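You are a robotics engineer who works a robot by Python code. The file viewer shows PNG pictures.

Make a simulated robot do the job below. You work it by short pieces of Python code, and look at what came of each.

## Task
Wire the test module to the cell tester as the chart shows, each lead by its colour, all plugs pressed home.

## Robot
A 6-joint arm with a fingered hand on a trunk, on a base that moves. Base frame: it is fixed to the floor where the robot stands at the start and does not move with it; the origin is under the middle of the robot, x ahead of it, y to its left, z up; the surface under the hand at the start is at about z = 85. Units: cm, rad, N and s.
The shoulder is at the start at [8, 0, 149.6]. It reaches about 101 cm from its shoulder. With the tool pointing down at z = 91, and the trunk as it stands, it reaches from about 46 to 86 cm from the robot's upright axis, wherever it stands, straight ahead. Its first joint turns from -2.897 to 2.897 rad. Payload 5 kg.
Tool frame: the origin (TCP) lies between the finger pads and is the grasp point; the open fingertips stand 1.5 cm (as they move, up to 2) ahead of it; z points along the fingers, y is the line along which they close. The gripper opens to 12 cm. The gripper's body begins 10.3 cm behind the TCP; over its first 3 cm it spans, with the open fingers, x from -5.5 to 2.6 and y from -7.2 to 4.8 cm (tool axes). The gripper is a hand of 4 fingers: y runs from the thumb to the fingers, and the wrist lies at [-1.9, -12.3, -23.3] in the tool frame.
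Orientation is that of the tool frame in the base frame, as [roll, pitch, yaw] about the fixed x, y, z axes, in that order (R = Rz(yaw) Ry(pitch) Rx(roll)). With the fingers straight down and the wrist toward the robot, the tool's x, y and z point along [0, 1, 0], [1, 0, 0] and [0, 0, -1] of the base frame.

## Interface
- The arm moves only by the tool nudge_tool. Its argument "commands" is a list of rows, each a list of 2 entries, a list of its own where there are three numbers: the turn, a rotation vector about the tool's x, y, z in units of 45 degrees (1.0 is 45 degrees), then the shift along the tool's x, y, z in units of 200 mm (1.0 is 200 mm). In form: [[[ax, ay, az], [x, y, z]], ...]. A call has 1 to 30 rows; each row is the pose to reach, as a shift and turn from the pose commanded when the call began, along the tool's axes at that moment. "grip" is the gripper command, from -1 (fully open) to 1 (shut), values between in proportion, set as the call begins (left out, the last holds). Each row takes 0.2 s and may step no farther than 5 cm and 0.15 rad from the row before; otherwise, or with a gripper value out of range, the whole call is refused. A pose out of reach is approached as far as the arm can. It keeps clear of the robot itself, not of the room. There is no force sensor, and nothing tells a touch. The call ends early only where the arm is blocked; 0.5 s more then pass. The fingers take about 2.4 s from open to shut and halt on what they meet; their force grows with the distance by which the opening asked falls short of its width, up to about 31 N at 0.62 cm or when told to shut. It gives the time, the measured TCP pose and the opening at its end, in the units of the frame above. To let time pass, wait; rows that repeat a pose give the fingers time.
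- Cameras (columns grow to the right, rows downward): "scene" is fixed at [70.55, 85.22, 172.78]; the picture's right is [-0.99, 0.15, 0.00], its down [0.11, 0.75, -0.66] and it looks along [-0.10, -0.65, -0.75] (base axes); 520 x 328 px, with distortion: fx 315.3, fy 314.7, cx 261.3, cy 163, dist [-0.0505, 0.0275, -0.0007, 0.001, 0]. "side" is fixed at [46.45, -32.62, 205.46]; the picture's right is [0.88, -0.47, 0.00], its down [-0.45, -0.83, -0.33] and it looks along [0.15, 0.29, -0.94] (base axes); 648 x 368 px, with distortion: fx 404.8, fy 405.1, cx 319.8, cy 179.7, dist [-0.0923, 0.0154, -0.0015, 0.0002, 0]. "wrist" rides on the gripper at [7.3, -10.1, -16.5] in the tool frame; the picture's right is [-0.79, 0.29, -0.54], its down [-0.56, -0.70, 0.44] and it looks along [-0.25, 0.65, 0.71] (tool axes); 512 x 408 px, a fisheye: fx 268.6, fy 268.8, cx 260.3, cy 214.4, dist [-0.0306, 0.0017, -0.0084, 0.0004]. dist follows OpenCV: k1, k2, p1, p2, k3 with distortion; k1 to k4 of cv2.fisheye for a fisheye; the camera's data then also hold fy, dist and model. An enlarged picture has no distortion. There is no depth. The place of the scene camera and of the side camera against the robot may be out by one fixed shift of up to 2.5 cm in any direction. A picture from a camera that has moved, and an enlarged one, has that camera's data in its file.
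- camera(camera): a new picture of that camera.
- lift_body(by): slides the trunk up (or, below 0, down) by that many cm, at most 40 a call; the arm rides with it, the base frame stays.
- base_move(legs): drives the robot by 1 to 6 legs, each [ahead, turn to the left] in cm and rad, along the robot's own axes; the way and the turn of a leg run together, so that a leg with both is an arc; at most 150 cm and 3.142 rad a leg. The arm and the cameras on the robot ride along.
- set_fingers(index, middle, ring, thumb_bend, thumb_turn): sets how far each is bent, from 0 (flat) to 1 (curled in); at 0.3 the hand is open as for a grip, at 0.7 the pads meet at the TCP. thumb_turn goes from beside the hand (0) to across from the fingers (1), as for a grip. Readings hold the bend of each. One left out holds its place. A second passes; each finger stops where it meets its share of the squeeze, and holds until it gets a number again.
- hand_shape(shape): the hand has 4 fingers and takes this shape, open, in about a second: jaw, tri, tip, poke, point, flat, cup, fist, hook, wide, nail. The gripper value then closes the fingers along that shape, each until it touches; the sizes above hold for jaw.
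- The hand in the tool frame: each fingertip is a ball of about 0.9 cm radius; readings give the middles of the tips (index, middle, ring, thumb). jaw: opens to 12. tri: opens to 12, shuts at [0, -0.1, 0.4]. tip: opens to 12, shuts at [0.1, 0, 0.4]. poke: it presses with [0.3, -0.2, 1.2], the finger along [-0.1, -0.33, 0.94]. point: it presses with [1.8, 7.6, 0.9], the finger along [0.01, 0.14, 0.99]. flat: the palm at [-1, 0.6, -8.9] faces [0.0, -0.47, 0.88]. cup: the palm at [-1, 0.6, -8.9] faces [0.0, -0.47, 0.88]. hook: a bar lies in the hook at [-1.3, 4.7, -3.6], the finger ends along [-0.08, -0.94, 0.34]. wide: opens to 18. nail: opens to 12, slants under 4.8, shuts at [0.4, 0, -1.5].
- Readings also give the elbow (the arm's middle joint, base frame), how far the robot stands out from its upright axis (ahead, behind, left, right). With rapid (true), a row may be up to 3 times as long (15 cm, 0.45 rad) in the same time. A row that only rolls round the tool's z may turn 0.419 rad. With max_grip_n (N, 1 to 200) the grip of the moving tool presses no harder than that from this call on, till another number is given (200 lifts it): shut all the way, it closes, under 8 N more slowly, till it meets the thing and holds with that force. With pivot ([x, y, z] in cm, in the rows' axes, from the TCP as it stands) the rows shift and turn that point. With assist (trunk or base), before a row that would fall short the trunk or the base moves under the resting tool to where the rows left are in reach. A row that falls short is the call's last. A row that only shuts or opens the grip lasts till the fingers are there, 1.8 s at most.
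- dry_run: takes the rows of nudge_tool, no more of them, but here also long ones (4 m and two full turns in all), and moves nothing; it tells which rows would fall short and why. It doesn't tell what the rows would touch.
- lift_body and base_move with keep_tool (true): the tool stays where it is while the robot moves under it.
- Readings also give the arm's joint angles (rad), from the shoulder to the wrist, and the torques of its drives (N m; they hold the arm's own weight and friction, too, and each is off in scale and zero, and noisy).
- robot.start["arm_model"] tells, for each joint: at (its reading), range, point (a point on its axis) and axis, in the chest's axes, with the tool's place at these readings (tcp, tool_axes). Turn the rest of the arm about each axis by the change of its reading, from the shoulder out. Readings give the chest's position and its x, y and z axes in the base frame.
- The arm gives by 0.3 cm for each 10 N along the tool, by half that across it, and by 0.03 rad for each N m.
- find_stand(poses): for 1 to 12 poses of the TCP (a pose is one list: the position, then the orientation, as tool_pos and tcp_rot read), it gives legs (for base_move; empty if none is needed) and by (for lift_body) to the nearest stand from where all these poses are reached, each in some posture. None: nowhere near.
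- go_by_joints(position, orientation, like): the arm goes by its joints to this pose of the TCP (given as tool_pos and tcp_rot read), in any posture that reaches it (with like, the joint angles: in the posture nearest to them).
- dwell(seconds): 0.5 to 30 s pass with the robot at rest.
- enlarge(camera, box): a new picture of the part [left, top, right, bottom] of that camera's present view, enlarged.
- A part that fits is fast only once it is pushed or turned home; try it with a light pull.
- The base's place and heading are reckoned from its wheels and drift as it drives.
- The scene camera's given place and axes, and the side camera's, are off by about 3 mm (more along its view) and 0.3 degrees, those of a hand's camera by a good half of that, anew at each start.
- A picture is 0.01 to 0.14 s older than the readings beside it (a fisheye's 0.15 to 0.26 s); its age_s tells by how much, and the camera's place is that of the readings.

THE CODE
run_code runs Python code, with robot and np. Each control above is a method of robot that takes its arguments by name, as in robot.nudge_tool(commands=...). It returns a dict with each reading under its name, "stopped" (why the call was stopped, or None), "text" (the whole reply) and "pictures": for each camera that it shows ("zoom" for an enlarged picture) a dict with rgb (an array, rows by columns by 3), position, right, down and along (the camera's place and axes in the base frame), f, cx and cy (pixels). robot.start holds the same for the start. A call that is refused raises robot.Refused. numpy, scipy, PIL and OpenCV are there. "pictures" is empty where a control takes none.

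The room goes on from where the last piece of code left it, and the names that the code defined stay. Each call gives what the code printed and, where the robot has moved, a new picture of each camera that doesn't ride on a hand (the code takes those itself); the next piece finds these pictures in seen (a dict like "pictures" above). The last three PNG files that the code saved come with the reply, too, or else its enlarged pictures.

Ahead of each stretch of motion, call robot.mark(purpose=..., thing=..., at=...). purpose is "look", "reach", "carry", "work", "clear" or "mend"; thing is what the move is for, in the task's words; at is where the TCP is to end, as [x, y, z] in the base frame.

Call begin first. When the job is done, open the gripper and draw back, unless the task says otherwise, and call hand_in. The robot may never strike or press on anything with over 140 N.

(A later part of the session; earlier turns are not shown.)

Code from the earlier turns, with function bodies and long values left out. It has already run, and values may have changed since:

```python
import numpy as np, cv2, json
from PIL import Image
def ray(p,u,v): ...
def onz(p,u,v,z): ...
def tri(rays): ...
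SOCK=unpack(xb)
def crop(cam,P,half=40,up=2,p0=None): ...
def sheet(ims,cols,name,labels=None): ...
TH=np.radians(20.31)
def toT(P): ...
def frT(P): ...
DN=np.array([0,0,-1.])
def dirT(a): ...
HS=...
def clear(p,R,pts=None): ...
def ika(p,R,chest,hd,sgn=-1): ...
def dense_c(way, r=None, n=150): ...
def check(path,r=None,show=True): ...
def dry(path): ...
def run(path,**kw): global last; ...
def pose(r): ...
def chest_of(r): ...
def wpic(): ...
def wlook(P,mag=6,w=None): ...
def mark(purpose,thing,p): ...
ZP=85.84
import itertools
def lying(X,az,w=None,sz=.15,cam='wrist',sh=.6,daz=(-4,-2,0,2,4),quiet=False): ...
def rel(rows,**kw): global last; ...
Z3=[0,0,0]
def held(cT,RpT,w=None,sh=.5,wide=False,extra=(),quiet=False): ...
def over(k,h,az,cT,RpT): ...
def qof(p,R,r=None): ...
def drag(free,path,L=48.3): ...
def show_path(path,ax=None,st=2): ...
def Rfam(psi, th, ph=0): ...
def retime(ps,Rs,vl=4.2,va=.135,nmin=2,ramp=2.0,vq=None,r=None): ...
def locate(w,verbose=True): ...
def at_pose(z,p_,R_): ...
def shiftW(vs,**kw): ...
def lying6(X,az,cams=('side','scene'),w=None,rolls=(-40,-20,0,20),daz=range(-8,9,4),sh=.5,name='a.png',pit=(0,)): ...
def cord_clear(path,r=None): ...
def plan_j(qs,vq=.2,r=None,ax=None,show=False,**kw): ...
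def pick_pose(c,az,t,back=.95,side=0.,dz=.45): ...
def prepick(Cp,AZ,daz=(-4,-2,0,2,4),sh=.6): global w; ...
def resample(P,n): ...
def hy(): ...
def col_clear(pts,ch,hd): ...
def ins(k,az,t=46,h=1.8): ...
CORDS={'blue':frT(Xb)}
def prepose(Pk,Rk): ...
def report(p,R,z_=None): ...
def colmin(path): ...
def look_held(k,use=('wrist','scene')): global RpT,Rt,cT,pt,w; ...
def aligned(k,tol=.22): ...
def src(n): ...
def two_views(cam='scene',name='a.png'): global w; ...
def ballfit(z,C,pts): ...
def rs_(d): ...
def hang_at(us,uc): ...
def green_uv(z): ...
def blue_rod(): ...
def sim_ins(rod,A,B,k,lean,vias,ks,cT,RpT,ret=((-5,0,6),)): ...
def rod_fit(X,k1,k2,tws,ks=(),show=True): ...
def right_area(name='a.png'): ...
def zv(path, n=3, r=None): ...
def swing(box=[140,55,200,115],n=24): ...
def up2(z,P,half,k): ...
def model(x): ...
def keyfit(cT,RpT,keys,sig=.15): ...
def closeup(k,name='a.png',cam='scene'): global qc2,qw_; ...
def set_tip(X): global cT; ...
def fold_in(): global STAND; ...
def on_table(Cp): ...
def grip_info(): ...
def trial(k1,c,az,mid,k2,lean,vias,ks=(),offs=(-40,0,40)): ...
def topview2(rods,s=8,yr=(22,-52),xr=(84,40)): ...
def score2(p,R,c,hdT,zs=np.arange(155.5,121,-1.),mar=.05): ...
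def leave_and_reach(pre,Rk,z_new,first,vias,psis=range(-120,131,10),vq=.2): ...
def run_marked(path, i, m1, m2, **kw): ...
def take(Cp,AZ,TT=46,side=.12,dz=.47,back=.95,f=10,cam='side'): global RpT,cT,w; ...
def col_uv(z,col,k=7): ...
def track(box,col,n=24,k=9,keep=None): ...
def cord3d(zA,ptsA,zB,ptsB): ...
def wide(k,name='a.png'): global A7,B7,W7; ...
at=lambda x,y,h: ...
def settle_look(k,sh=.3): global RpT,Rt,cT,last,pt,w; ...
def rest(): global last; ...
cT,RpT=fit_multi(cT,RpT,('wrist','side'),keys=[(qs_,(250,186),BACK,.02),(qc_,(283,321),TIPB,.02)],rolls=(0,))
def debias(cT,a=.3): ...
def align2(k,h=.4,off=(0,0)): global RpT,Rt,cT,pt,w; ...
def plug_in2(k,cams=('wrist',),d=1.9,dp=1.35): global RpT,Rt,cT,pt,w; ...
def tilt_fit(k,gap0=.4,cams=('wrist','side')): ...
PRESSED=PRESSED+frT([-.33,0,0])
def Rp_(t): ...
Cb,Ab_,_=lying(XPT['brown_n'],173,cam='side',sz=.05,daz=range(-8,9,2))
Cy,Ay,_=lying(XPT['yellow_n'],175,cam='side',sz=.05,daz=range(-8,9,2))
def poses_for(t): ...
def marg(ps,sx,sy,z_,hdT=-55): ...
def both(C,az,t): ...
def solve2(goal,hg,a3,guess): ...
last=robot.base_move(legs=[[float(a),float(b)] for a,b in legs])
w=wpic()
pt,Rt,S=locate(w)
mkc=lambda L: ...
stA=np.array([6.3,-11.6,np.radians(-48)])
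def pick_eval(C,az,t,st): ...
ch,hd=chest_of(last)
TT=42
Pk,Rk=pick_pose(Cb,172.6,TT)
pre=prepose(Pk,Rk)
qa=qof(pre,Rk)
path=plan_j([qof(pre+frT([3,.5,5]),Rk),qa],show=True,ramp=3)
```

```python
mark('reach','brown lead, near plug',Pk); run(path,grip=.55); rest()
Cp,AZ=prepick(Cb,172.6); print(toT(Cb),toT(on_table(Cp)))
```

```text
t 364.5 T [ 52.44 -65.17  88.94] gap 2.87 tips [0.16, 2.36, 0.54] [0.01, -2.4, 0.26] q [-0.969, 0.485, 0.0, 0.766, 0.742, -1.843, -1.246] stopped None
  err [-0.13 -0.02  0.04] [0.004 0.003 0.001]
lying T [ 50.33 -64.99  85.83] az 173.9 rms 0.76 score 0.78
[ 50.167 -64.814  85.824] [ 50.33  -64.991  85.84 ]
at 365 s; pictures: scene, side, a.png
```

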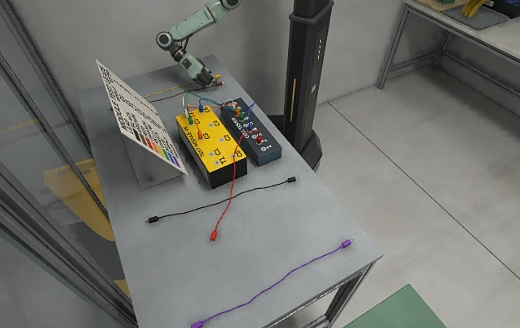

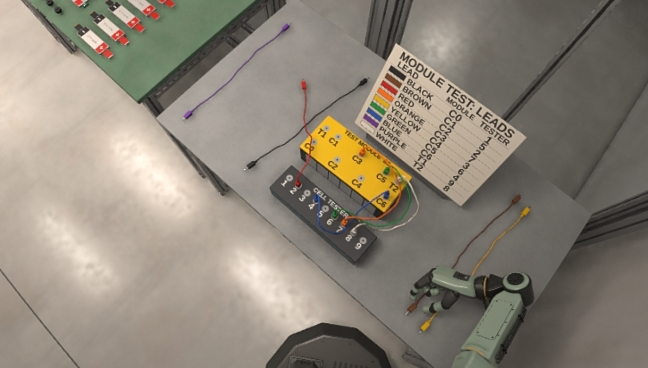

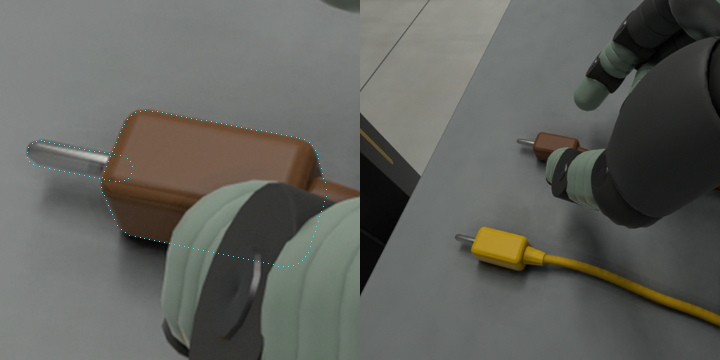

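```python
cy_,ay_,_=lying(Cy,177.1,w,sz=.02); print(toT(cy_-Cy).round(2))
Cp=on_table(Cp); take(Cp,AZ,TT=42,dz=.45,back=1.0)
```

```text
lying T [ 48.71 -70.98  85.84] az 175.1 rms 0.36 score 0.85
[ 0.14 -0.19  0.01]
t 366.2 T [ 51.54 -64.81  86.51] gap 2.77 tips [0.16, 2.36, 0.54] [0.14, -2.22, 0.3] q [-0.981, 0.503, 0.0, 0.661, 0.716, -1.777, -1.309] stopped None
  err [0.2  0.17 0.22] [-0.002 -0.006 -0.004]
  tq [-0.41, 16.45, -0.65, 6.13, 0.96, -0.75, -0.07]
t 366.9 T [ 51.32 -65.08  86.34] gap 1.89 tips [0.17, 1.41, 0.43] [0.15, -1.47, 0.12] q [-0.981, 0.501, 0.0, 0.663, 0.714, -1.775, -1.311] stopped None
held c [ 0.33 -0.07  1.27] pitch 41.7 yaw -2.7 roll -0.2 rms 0.81 score 0.73
tips in plug frame [[-0.75, -1.44, 0.52], [-0.83, 1.44, 0.75]]
at 367 s; pictures: scene, side, a.png
```

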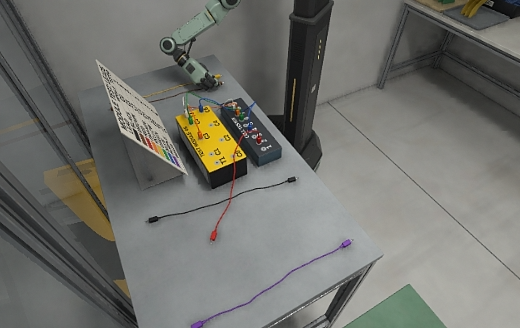

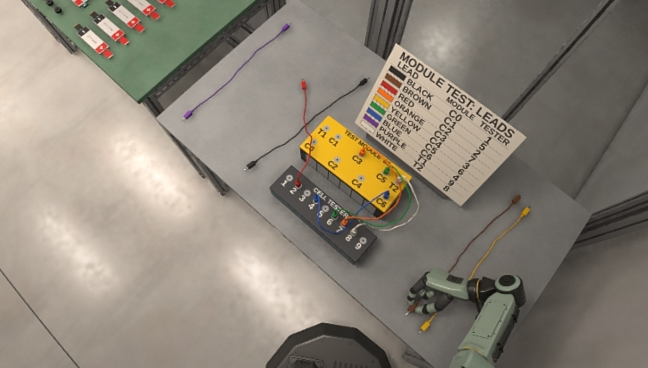

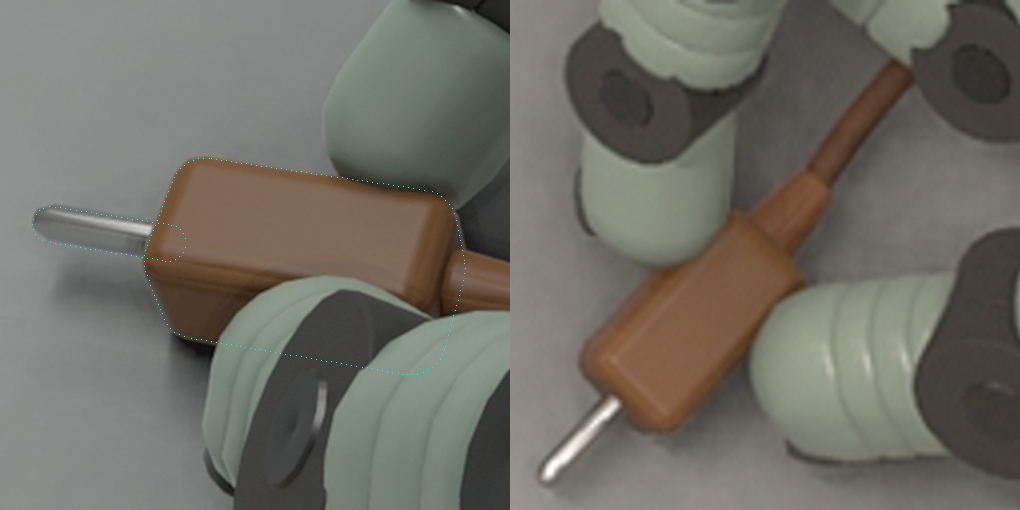

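```python
cT=debias(cT); grip_info(); p_,R_=pose(last)
way=[(p_+[0,0,2.5],R_),(frT((52.3,-61.5,97)),Rfam(74,33,-7)),(frT((54,-50.5,112)),Rfam(76,25,-16)),(frT((53.3,-51,119)),Rfam(78,22,-24)),(frT((50.3,-58,124)),Rfam(80,20,-30))]
path=retime(*dense_c(way),vl=3.,ramp=3,vq=.16); check(path); cord_clear(path); print(colmin(path))
f=frT([98.04,-70.08,0])
for L in (41,42,43.5):
    print(L,[drag(f,path[:i],L) for i in (len(path)-6,len(path)-3,len(path))])
dry(path)
```

```text
tips in plug frame [[-0.66, -1.59, 0.27], [-0.75, 1.3, 0.5]]
rows 21 joint margin 0.10 at 4 max dq 0.15 {'table': 1.1, 'mod': 17.0, 'tes': 15.0, 'chart': 20.6, 'arm': 13.3} q end [-0.91  0.22  0.    2.16  1.35 -1.88 -0.43]
8.8
41 [(array([ 78.5, -63.6]), -28), (array([ 69.2, -59.7]), -17), (array([ 65.3, -59.1]), -4)]
42 [(array([ 79.9, -64. ]), -27), (array([ 71.3, -60.4]), -17), (array([ 67.8, -59.8]), -6)]
43.5 [(array([ 82. , -64.5]), -26), (array([ 74. , -61.3]), -18), (array([ 71. , -60.7]), -7)]
every row is in reach
fingertips at the last pose, as now bent (base frame): [[65.4, -36.8, 124.3], [69.1, -41.2, 128.4], [71.5, -41.5, 128.3], [65.4, -39.5, 123.1]]
at 367 s; pictures: scene, side
```

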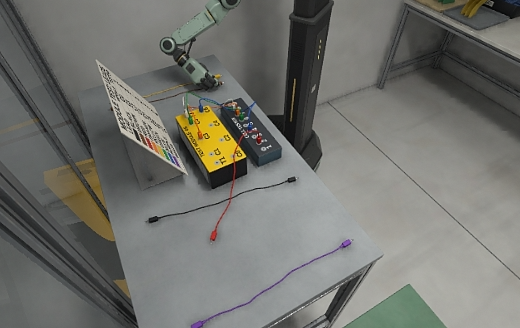

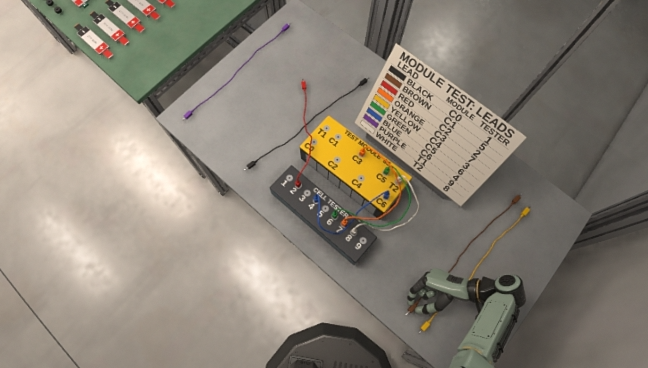

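```python
path=retime(*dense_c(way),vl=2.6,ramp=3.5,vq=.15); print(len(path))
mark('carry','brown lead to tester socket 5',SOCK['5']+[0,0,6]); run([(p_,R_)]*2+path,grip=1,max_grip_n=15); rest()
a_,b_=right_area('a.png'); w=wpic(); c_,R2,im=held(cT,RpT,w,wide=True); Image.fromarray(im).save('b.png')
```

```text
23
t 372.2 T [ 50.28 -57.87 124.13] gap 1.06 tips [0.22, 1.33, 0.52] [0.2, -1.53, 0.39] q [-0.922, 0.223, 0.0, 2.166, 1.34, -1.883, -0.424] stopped None
  err [-0.02  0.13  0.13] [-0.005 -0.002 -0.   ]
held c [ 0.37 -0.02  1.65] pitch 38.6 yaw 8.6 roll 8.3 rms 0.99 score 0.92
at 373 s; pictures: scene, side, a.png, b.png
```

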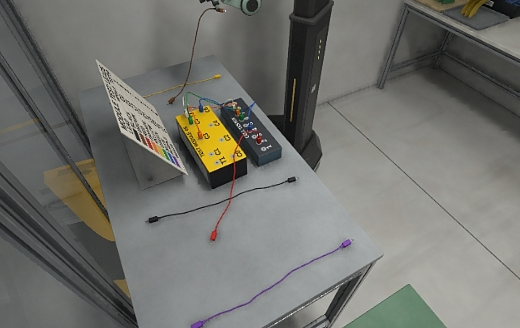

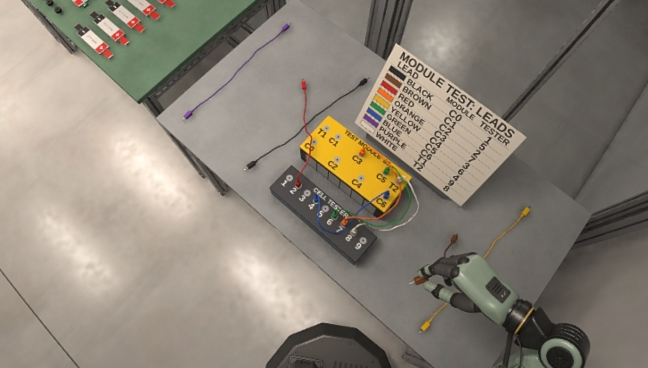

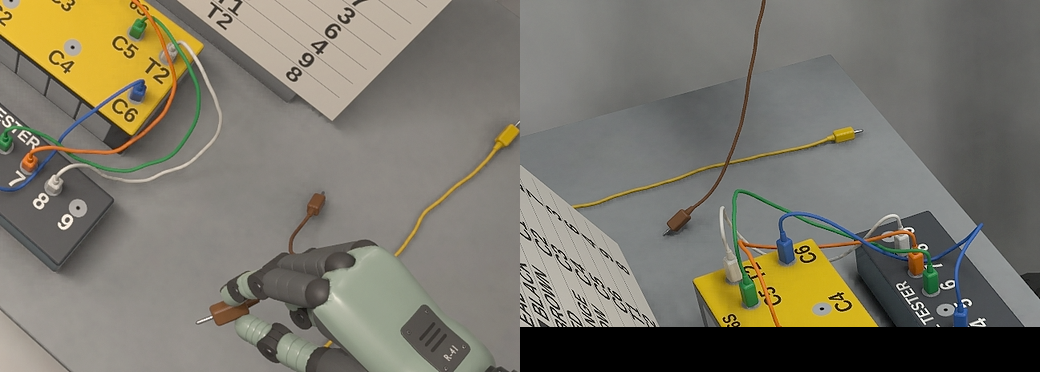

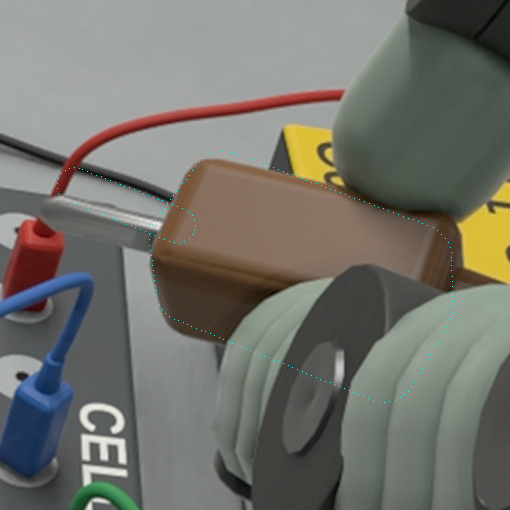

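```python
for ua,ub in (((316,204),(159,220)),((323,192),(146,234)),((308,216),(172,208))):
    X,e=tri([ray(a_,*ua),ray(b_,*ub)]); print(toT(X).round(2),np.round(e,2))
c_,R2,im=held(cT,RpT,w,wide=False,sh=.3); Image.fromarray(im).save('b.png')
```

```text
[ 74.32 -62.08  86.79] [0.04 0.04]
[ 76.4  -61.99  85.5 ] [0.15 0.15]
[ 72.3  -62.11  87.82] [0.08 0.08]
held c [ 0.39 -0.01  1.48] pitch 36.9 yaw -4.7 roll 1.6 rms 0.91 score 0.82
at 373 s; pictures: b.png
```

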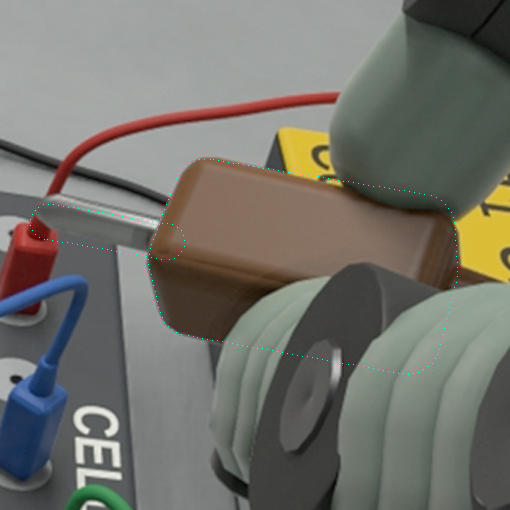

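```python
RpT=R2.copy(); cT=debias(c_); ch,hd=chest_of(last); q0=qof(*pose(last))
for P in ((49,-56,127.5),(47,-55.5,126.5),(49,-56.5,121),(50.5,-53.5,114),(52.3,-42,107)):
    o=[]
    for psi,th,ph in itertools.product(range(60,131,10),range(-50,41,10),range(-50,11,5)):
        q,m,pts=ika(frT(P),Rfam(psi,th,ph),ch,hd)
        if m>.1 and col_clear(pts,ch,hd)>2.5: o.append((round(float(np.linalg.norm(q-q0)),2),psi,th,ph,round(float(m),2),q.round(2).tolist()))
    o.sort(); print(P,len(o)); [print('  ',t) for t in o[:3]]
print(report(*over('5',1.8,180,cT,RpT)))
```

```text
(49, -56, 127.5) 166
   (0.15, 80, 20, -35, 0.2, [-0.94, 0.2, 0.0, 2.25, 1.39, -1.8, -0.34])
   (0.16, 80, 20, -30, 0.13, [-0.96, 0.26, 0.0, 2.25, 1.35, -1.88, -0.3])
   (0.16, 90, 20, -35, 0.11, [-0.96, 0.29, 0.0, 2.13, 1.49, -1.89, -0.4])
(47, -55.5, 126.5) 156
   (0.14, 90, 20, -35, 0.12, [-0.97, 0.23, 0.0, 2.18, 1.48, -1.89, -0.41])
   (0.18, 80, 20, -30, 0.14, [-0.98, 0.2, 0.0, 2.3, 1.34, -1.87, -0.31])
   (0.18, 90, 10, -35, 0.14, [-0.97, 0.21, 0.0, 2.24, 1.44, -1.87, -0.54])
(49, -56.5, 121) 242
   (0.12, 80, 20, -25, 0.1, [-0.98, 0.19, 0.0, 2.16, 1.25, -1.91, -0.46])
   (0.12, 80, 30, -30, 0.15, [-0.94, 0.17, 0.0, 2.08, 1.35, -1.86, -0.38])
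   (0.14, 80, 20, -30, 0.17, [-0.95, 0.14, 0.0, 2.16, 1.3, -1.84, -0.5])
(50.5, -53.5, 114) 536
   (0.35, 70, 30, -20, 0.25, [-1.06, 0.12, 0.0, 2.02, 1.11, -1.76, -0.43])
   (0.35, 70, 40, -25, 0.3, [-1.01, 0.1, 0.0, 1.93, 1.23, -1.71, -0.37])
   (0.35, 70, 40, -20, 0.22, [-1.04, 0.15, 0.0, 1.91, 1.19, -1.78, -0.34])
(52.3, -42, 107) 860
   (0.8, 70, 40, -20, 0.53, [-1.29, 0.19, 0.0, 1.65, 1.09, -1.47, -0.44])
   (0.81, 70, 40, -15, 0.46, [-1.31, 0.24, 0.0, 1.62, 1.05, -1.55, -0.42])
   (0.82, 70, 30, -20, 0.57, [-1.32, 0.15, 0.0, 1.75, 0.99, -1.44, -0.5])
q [-2.03  0.12  0.    1.5  -0.41 -0.54 -0.63] m 0.84 col 2.7 {'table': 11.0, 'mod': 9.2, 'tes': 5.2, 'chart': 29.1, 'arm': 19.1}{'blue': -0.3, 'white': 7.5, 'green': 0.9, 'orange': 4.0}
at 373 s; pictures: none, as the robot has not moved
```

```python
pe,Re=over('5',1.8,180,cT,RpT); print(toT(pe))
way=[(frT((48.3,-55.7,127.3)),Rfam(85,20,-36)),(frT((48.8,-56.3,121.5)),Rfam(82,14,-29)),(frT((50.5,-53.8,114.5)),Rfam(85,-3,-17)),(frT((52.8,-43.5,108.5)),Rfam(88,-30,-6)),(pe+frT((1.2,-3.2,7.5)),Re),(pe+frT((1.1,0,3.6)),Re),(pe,Re)]
ps,Rs=dense_c(way,n=300); 
i1=int(np.argmin([np.linalg.norm(p-way[0][0]) for p in ps])); i2=int(np.argmin([np.linalg.norm(p-way[4][0]) for p in ps]))
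pa=retime(ps[:i1+1],Rs[:i1+1],vl=1.3,ramp=1.2); pb=retime(ps[i1:],Rs[i1:],vl=2.8,ramp=4,vq=.15)
path=pa+pb; check(path); cord_clear(path); print(colmin(path)); show_path(path,RpT[:,0],2); dry(path)
```

```text
[ 54.087 -27.405  96.724]
rows 27 joint margin 0.12 at 0 max dq 0.13 {'table': 11.0, 'mod': 9.1, 'tes': 5.2, 'chart': 29.0, 'arm': 19.1} q end [-2.03  0.12  0.    1.5  -0.41 -0.54 -0.63]
  cord blue [33, 34, 35, 35, 35, 35, 35, 33, 32, 30, 27, 24, 22, 19, 17, 15, 13, 12, 10, 8, 7, 5, 3, 1, 0, 0, 0]
  cord green [32, 33, 34, 34, 35, 35, 34, 33, 31, 29, 26, 24, 22, 20, 18, 16, 14, 12, 10, 8, 7, 6, 4, 2, 1, 1, 1]
2.7
   [ 50.1 -57.6 124.5] [-0.89  0.38 -0.25] z [-0.21  0.54 -0.81]
   [ 49.1 -56.6 126.3] [-0.89  0.38 -0.24] z [-0.21  0.57 -0.79]
   [ 48.3 -55.7 127.3] [-0.9   0.37 -0.23] z [-0.22  0.61 -0.76]
   [ 48.4 -55.8 126.4] [-0.89  0.36 -0.27] z [-0.2   0.58 -0.79]
   [ 48.7 -56.3 122.2] [-0.88  0.35 -0.34] z [-0.15  0.52 -0.84]
   [ 49.7 -55.3 117.1] [-0.81  0.25 -0.53] z [-0.02  0.38 -0.92]
   [ 51.  -52.3 113. ] [-0.69  0.13 -0.71] z [ 0.17  0.24 -0.96]
   [ 52.  -47.5 110.3] [-0.53  0.06 -0.85] z [ 0.36  0.15 -0.92]
   [ 53.  -42.5 108.1] [-0.36 -0.   -0.93] z [ 0.53  0.09 -0.85]
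   [ 54.2 -37.3 106.7] [-0.21 -0.   -0.98] z [ 0.65  0.07 -0.75]
   [ 55.2 -32.1 105. ] [-0.06  0.   -1.  ] z [ 0.77  0.06 -0.64]
   [ 55.2 -28.  101.8] [ 0. -0. -1.] z [ 0.8   0.05 -0.6 ]
   [ 54.6 -27.4  98. ] [ 0. -0. -1.] z [ 0.8   0.05 -0.6 ]
   [ 54.1 -27.4  96.7] [ 0. -0. -1.] z [ 0.8   0.05 -0.6 ]
   [ 54.1 -27.4  96.7] [ 0. -0. -1.] z [ 0.8   0.05 -0.6 ]
every row is in reach
fingertips at the last pose, as now bent (base frame): [[58.6, -6.8, 96.3], [54.5, -10.5, 101.7], [55.2, -10.7, 103.9], [59.5, -9.5, 96.2]]
at 373 s; pictures: scene, side
```

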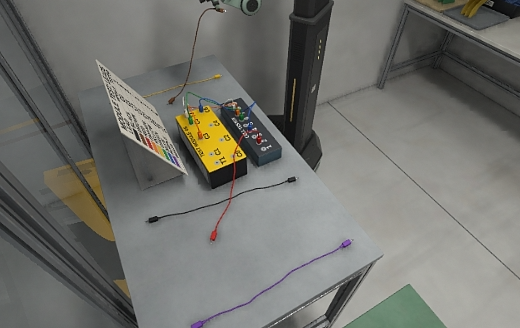

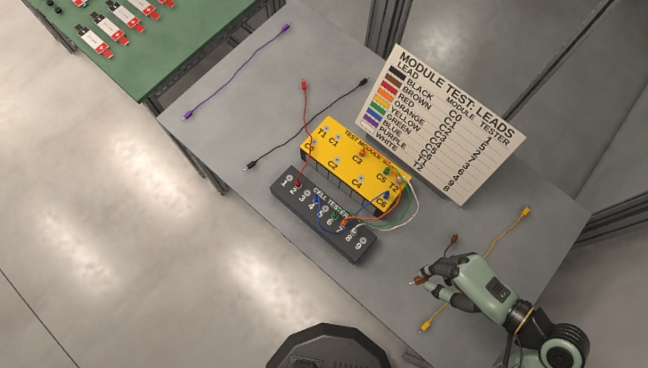

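```python
mark('carry','brown lead to tester socket 5',pe); run(path); rest()
right_area('b.png'); look_held('5',('wrist','scene'))
```

```text
t 379.2 T [ 54.22 -27.32  96.76] gap 1.16 tips [0.22, 1.33, 0.52] [0.1, -1.44, 0.32] q [-2.028, 0.12, 0.0, 1.496, -0.412, -0.531, -0.621] stopped None
  err [0.14 0.08 0.04] [0.008 0.001 0.002]
locate dT [-0.03  0.31  0.02] [-0.003 -0.001  0.003] {'1': 0.004, '3': 0.014, '5': 0.011}
refit c [ 0.34 -0.25  1.24] moved [-0.15 -0.1   0.  ] pitch 36.9 yaw -4.6 rms 0.46 score 0.75
multi c [ 0.38 -0.32  1.1 ] pitch 38.3 yaw -3.8 roll -4.7 rms 0.44 key err []
tip - socket (T) [0.14 0.27 2.01] axis [ 0.027  0.019 -0.999]
model: wrist tip [166. 222.] side back [754. 220.] scene tip ball [1259.  315.]
at 380 s; pictures: scene, side, b.png, a.png
```

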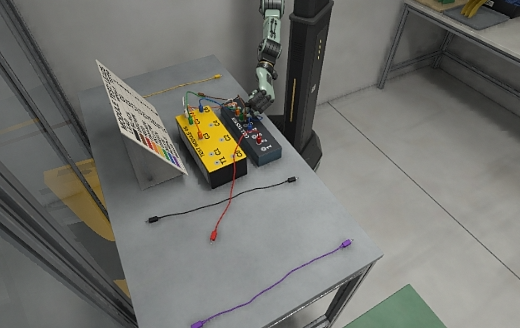

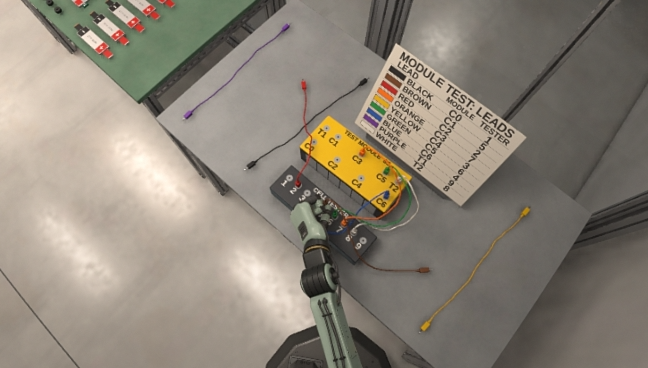

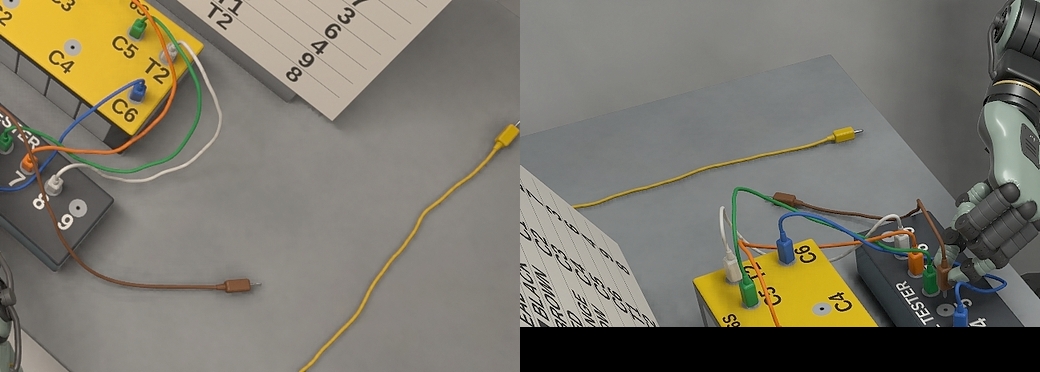

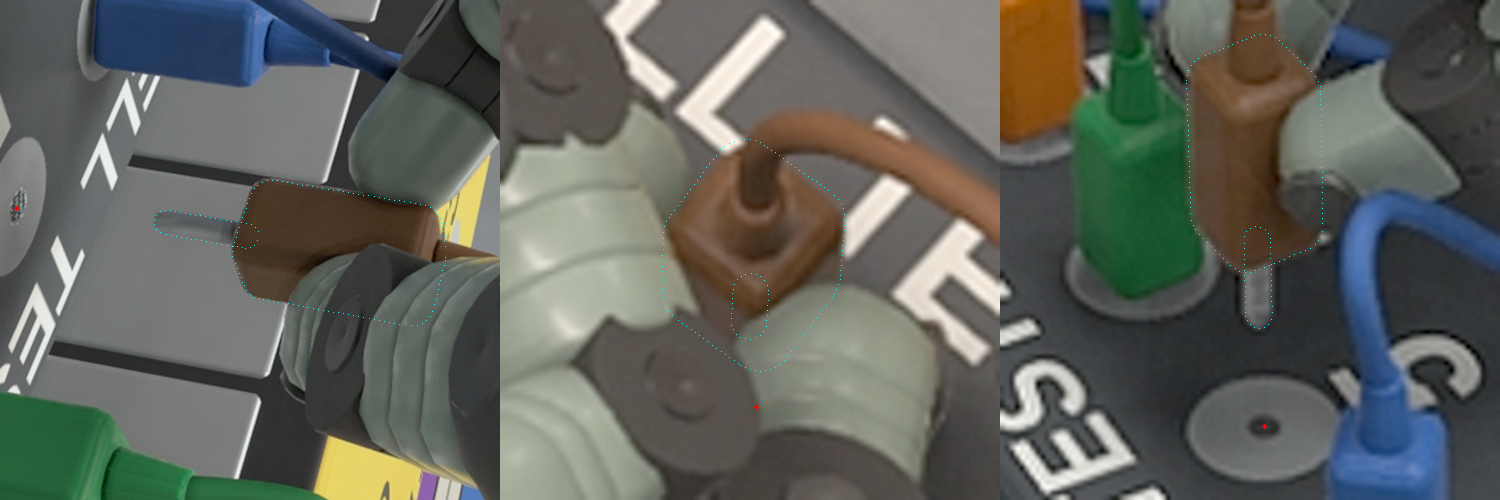

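```python
keepw=w; a_,b_=right_area('b.png'); X=onz(a_,237,286,ZP); x=lying6(X,-46,rolls=(-20,0,20)); Cbf=x[:3].copy(); Abf=np.degrees(x[3]-TH)
for t in (46,40,34,28):
    print(t,pick_eval(Cbf,Abf,t,stA)); p,R=pick_pose(Cbf,Abf,t); A=np.c_[HS[:,:3]@R.T+p,HS[:,3]]
    print('   ',clear(p,R),{k:round(float((np.linalg.norm(A[:,None,:3]-Cc[None],axis=2)-A[:,3:]).min()),1) for k,Cc in CORDS.items()})
```

```text
T [ 61.04 -60.88  85.83] az -44.5 pitch 2.1 roll 2.2 rms 0.65 sc 0.87
  T [ 61.04 -60.89  85.83] az -44.3 pitch 2.1 roll 7.8 rms 0.67 sc 0.87
  T [ 60.98 -61.02  85.72] az -44.6 pitch 2.2 roll -21.9 rms 0.70 sc 0.80
46 z 129-155 box 1.5 chart 20.0 cords 0.2
    {'table': 0.7, 'mod': 4.4, 'tes': 1.5, 'chart': 20.0} {'blue': 2.4, 'white': 0.2, 'green': 2.8, 'orange': 1.1}
40 z 127-155 box 2.7 chart 20.0 cords 2.2
    {'table': 0.7, 'mod': 4.6, 'tes': 2.7, 'chart': 20.0} {'blue': 3.1, 'white': 2.2, 'green': 3.7, 'orange': 3.2}
34 z 127-155 box 4.1 chart 19.9 cords 3.9
    {'table': 0.8, 'mod': 5.2, 'tes': 4.1, 'chart': 19.9} {'blue': 3.9, 'white': 4.2, 'green': 4.3, 'orange': 5.4}
28 z 126-155 box 5.4 chart 19.3 cords 4.7
    {'table': 0.8, 'mod': 6.0, 'tes': 5.4, 'chart': 19.3} {'blue': 4.7, 'white': 6.1, 'green': 4.7, 'orange': 7.3}
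at 380 s; pictures: b.png, a.png
```

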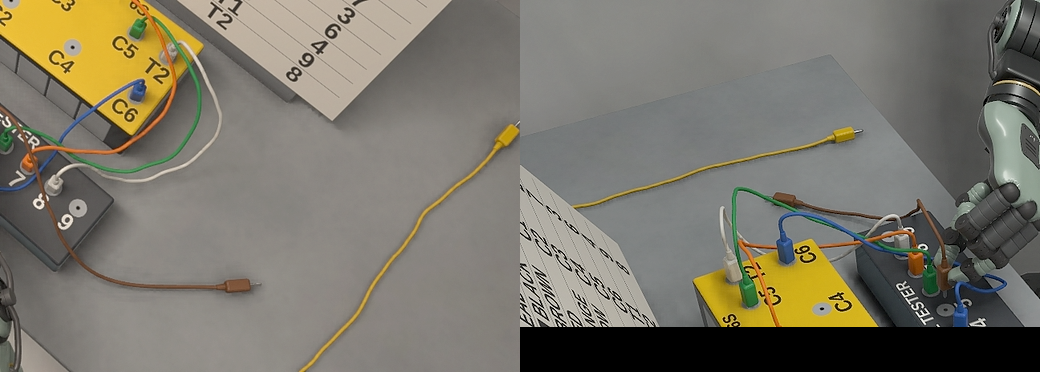

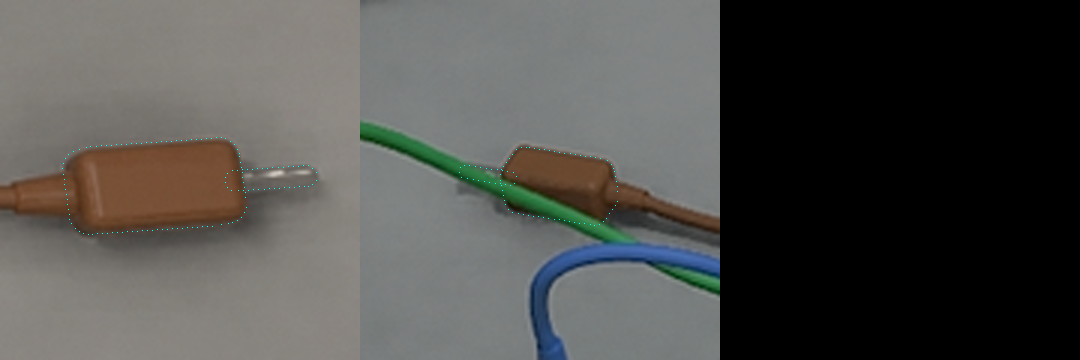

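```python
w=keepw; mark('work','plug brown into 5',SOCK['5']+[0,0,4.2]); align2('5',h=.4)
```

```text
t 380.7 T [ 54.1  -27.45  95.06] gap 1.16 tips [0.22, 1.33, 0.52] [0.1, -1.44, 0.32] q [-2.023, 0.127, 0.0, 1.457, -0.398, -0.522, -0.627] stopped None
  tq [0.7, 15.64, -0.61, 11.07, -0.03, 1.6, 0.21]
t 381.2 T [ 54.11 -27.45  95.07] gap 1.16 tips [0.22, 1.33, 0.52] [0.1, -1.44, 0.32] q [-2.021, 0.127, 0.0, 1.457, -0.398, -0.524, -0.627] stopped None
locate dT [-0.01  0.15  0.14] [-0.001 -0.001  0.001] {'1': 0.002, '3': 0.008, '5': 0.006}
refit c [ 0.39 -0.31  1.1 ] moved [ 0.01  0.01 -0.  ] pitch 38.4 yaw -4.0 rms 0.68 score 0.79
tip - socket (T) [-0.04 -0.1   0.43] axis [ 0.007 -0.001 -1.   ]
model: wrist tip [168. 222.] side back [757. 215.] scene tip ball [1257.  312.]
tip - socket [-0.04 -0.1   0.43] axis [ 0.007 -0.001 -1.   ]
at 381 s; pictures: scene, side, a.png, b.png
```

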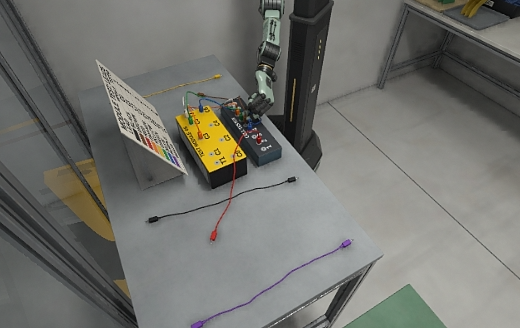

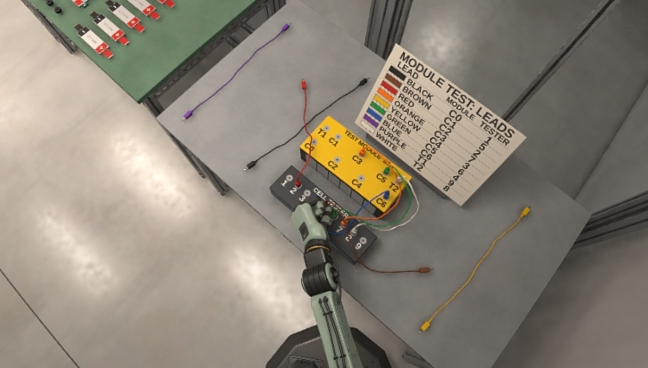

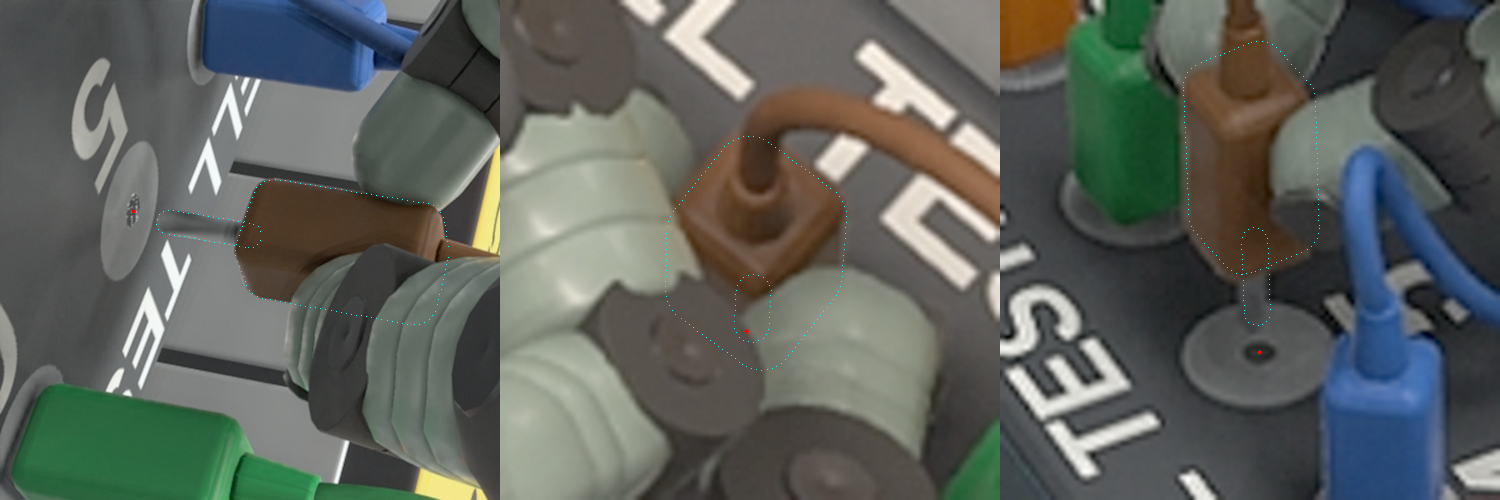

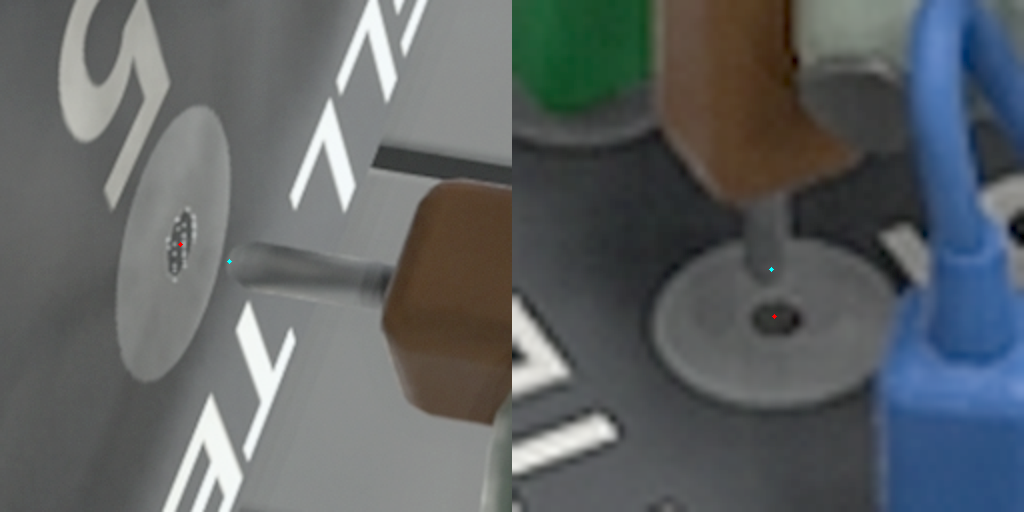

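```python
ok=plug_in2('5',('wrist','scene')); print(ok)
```

```text
t 383.3 T [ 54.14 -27.33  94.2 ] gap 1.05 tips [0.25, 1.47, 0.53] [-0.16, -1.36, 0.26] q [-2.019, 0.136, 0.0, 1.424, -0.396, -0.504, -0.618] stopped None
locate dT [-0.06  0.12  0.11] [-0.001 -0.     0.001] {'1': 0.002, '3': 0.002}
refit c [ 0.32 -0.28  1.05] moved [-0.07  0.03 -0.04] pitch 39.2 yaw -5.5 rms 0.67 score 0.79
tip - socket [-0.06 -0.05 -0.4 ] axis [ 0.01  -0.028 -1.   ]
t 385.1 T [ 54.17 -27.11  93.4 ] gap 0.92 tips [0.52, 1.04, 0.45] [-0.79, -1.12, 0.17] q [-2.019, 0.143, 0.0, 1.379, -0.433, -0.454, -0.578] stopped None
  tq [3.92, 4.02, -0.64, 0.21, 0.47, -2.5, 0.4]
seat 5 wrist gap 0.60 yaw 80 rms 0.69 score 0.43
seat 5 scene gap 0.43 yaw 81 rms 0.87 score 0.93
NOT HOME?
False
at 386 s; pictures: scene, side, c.png, b.png
```

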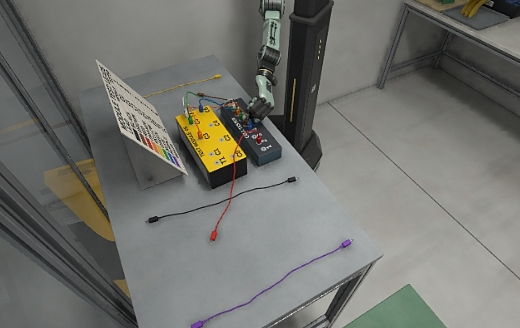

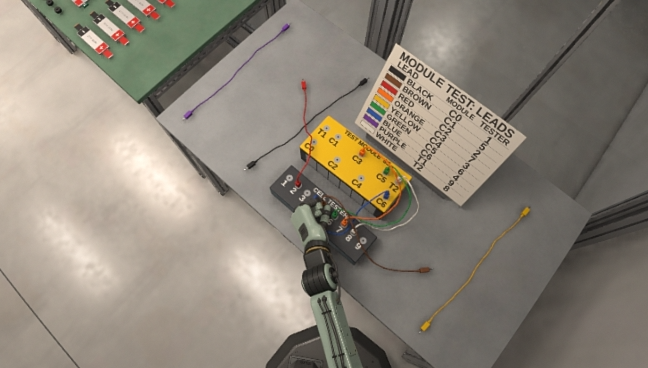

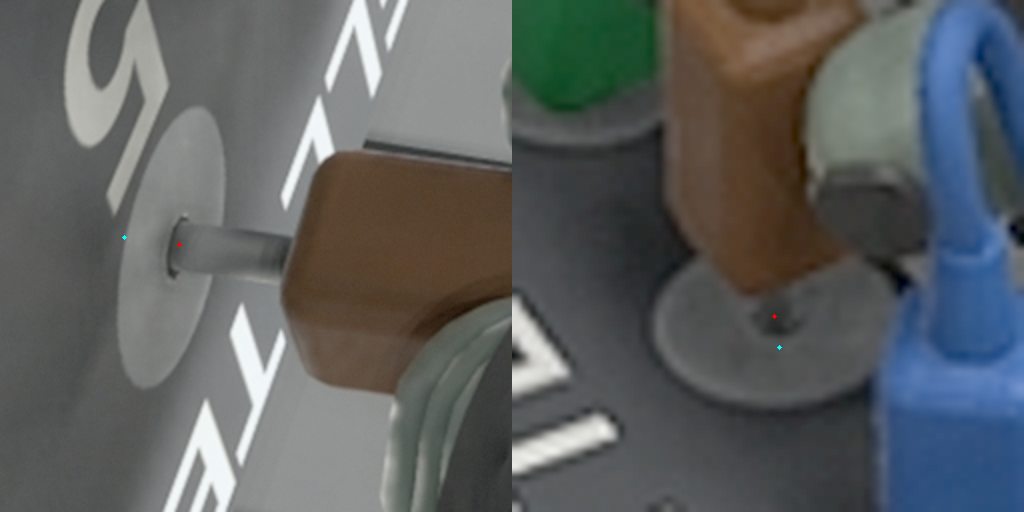

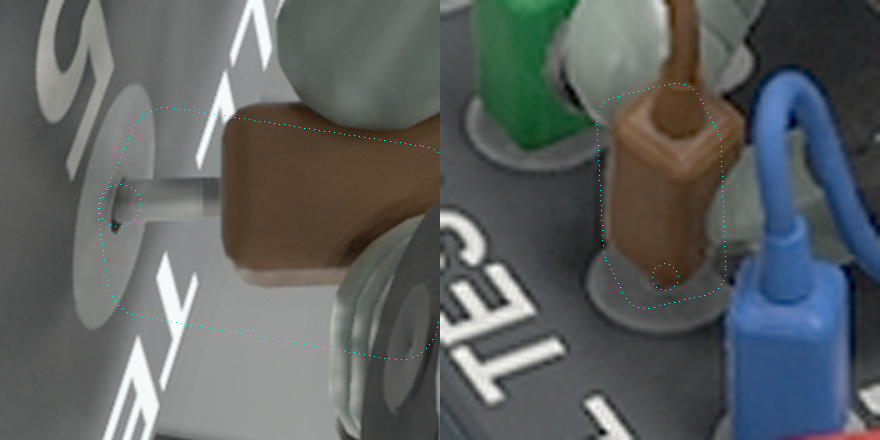

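```python
P=SOCK['5']+[0,0,2.5]; p_,R_=pose(last); A7=crop('side',P,128,4); B7=crop('scene',P,84,6); W7=at_pose(wlook(p_+R_@Rt.T@(P-pt),2.5,w),pt,Rt)
sheet([(255*(q['rgb'][:504,:504]/255.)**.6).astype(np.uint8) for q in (W7,A7,B7)],3,'a.png')
print(last['fingertips'],last['bend']); print([toT(pt+Rt@np.array(t)).round(2) for t in last['fingertips']]); print(toT(pt))
x=tilt_fit('5',.8,('wrist','scene')); import shutil; shutil.copy('a.png','b.png')
sheet([(255*(q['rgb'][:504,:504]/255.)**.6).astype(np.uint8) for q in (W7,A7,B7)],3,'a.png')
```

```text
[[0.52, 1.04, 0.45], [-1.05, -0.31, -6.92], [-3.27, -0.5, -7.87], [-0.87, -1.04, 0.11]] [0.69, 1.0, 1.0, 0.67, 1.0]
[array([ 54.09, -25.86,  92.9 ]), array([ 49.27, -27.74,  98.55]), array([ 49.9 , -28.12, 100.86]), array([ 54.7 , -28.04,  94.03])]
[ 54.065 -26.958  93.5  ]
gap 0.88 yaw 113 top leans (x,y) 0.035 0.233 shift [ 0.01 -0.03] rms 0.69
at 386 s; pictures: b.png, a.png
```

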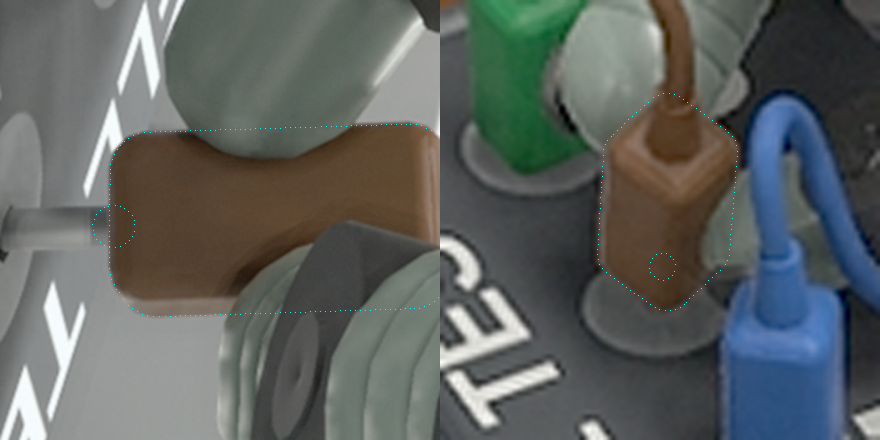

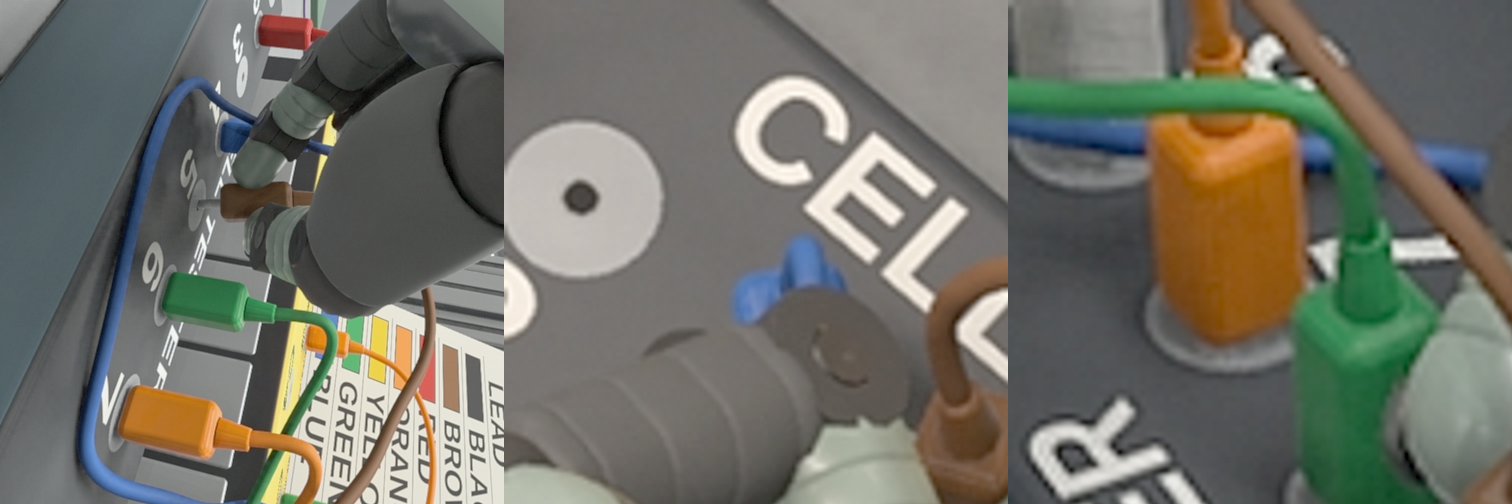

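```python
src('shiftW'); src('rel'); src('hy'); print(toT(PRESSED))
mark('mend','brown plug wedged in 5',SOCK['5']+[0,0,3.2])
rel([(Z3,Rt.T@((-PRESSED-DN*1.6)*(i+1)/5)) for i in range(5)]); rest(); print(last['joint torques'],last['fingertips'])
w=wpic(); pt,Rt,S=locate(w); x=tilt_fit('5',.88,('wrist','scene')); closeup('5','b.png')
```

```text
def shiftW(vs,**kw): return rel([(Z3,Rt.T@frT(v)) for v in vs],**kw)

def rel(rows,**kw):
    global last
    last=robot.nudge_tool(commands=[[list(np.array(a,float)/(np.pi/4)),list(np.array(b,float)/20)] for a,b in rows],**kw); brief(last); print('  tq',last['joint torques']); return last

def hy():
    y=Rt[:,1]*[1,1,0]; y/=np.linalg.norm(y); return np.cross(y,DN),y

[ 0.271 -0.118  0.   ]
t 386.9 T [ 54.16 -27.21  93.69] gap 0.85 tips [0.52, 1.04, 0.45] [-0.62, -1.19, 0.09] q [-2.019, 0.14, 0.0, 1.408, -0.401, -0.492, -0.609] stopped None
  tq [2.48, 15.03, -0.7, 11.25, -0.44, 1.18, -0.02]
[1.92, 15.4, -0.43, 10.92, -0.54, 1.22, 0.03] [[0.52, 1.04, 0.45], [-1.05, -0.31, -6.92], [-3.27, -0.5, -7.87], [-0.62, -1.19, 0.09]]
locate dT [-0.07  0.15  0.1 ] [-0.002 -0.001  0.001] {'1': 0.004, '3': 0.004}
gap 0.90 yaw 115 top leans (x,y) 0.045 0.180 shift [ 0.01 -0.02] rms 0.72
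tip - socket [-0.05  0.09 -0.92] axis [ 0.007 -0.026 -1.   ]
at 387 s; pictures: scene, side, a.png, b.png
```

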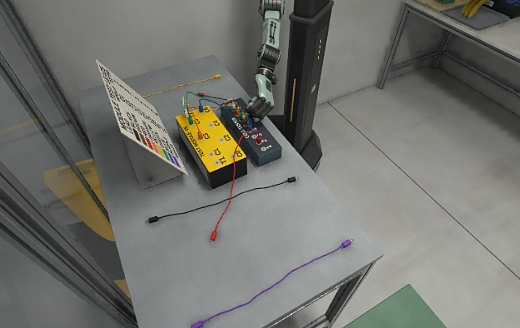

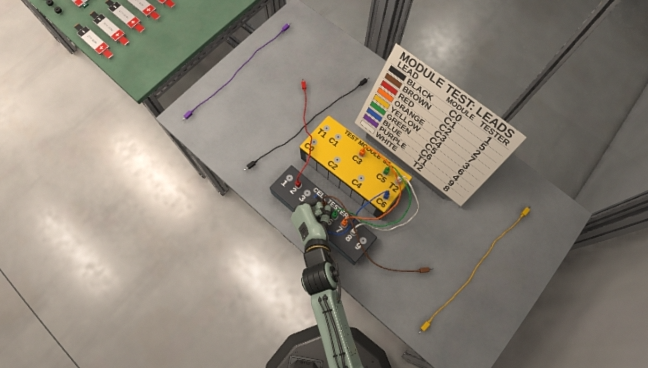

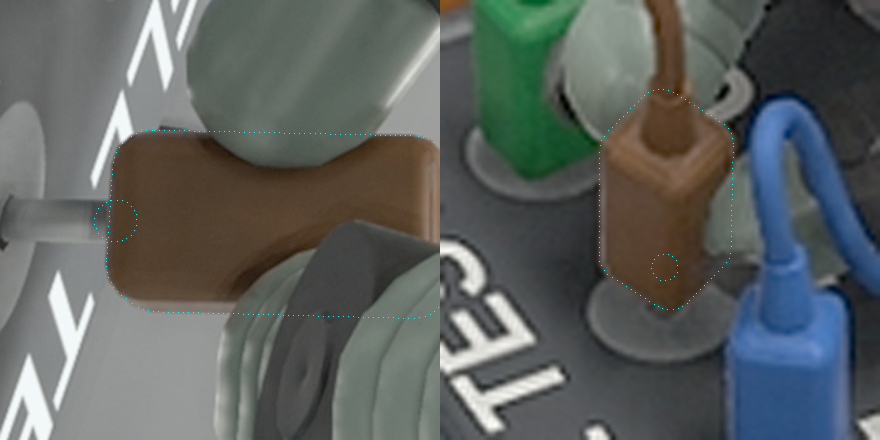

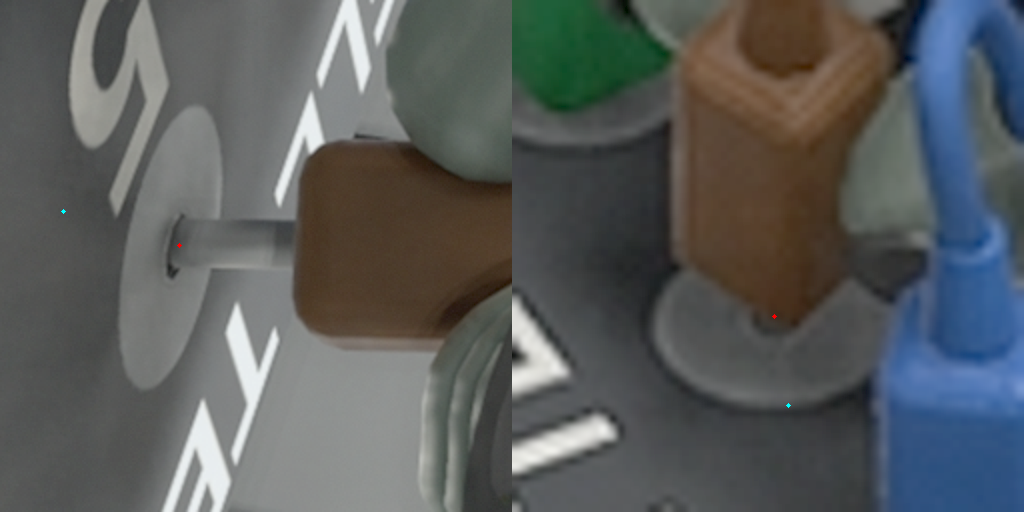

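```python
shiftW([(0,0,0),(-.03,-.12,-.04),(-.06,-.25,-.08),(-.09,-.38,-.12),(-.1,-.48,-.15)],grip=1,max_grip_n=12); rest(); print(last['joint torques'],last['fingertips'])
w=wpic(); pt,Rt,S=locate(w); x=tilt_fit('5',.88,('wrist','scene')); closeup('5','b.png')
```

```text
t 388.9 T [ 54.05 -27.87  93.46] gap 0.09 tips [0.2, 1.06, 0.47] [-0.1, -0.73, 0.45] q [-2.016, 0.127, 0.0, 1.417, -0.401, -0.492, -0.614] stopped None
  tq [0.68, 15.75, -0.57, 11.4, -0.09, 1.54, 0.22]
[0.69, 15.41, -0.72, 11.24, -0.23, 1.47, 0.21] [[0.35, 0.93, 0.5], [-1.1, -0.27, -5.98], [-3.32, -0.8, -7.05], [-0.06, -0.53, 0.34]]
locate dT [-0.02  0.17  0.12] [-0.001 -0.    -0.   ] {'1': 0.002, '3': 0.002}
gap 1.03 yaw 76 top leans (x,y) 0.029 0.058 shift [ 0. -0.] rms 0.70
tip - socket [-0.13 -0.5  -1.1 ] axis [ 0.009 -0.029 -1.   ]
at 389 s; pictures: scene, side, a.png, b.png
```

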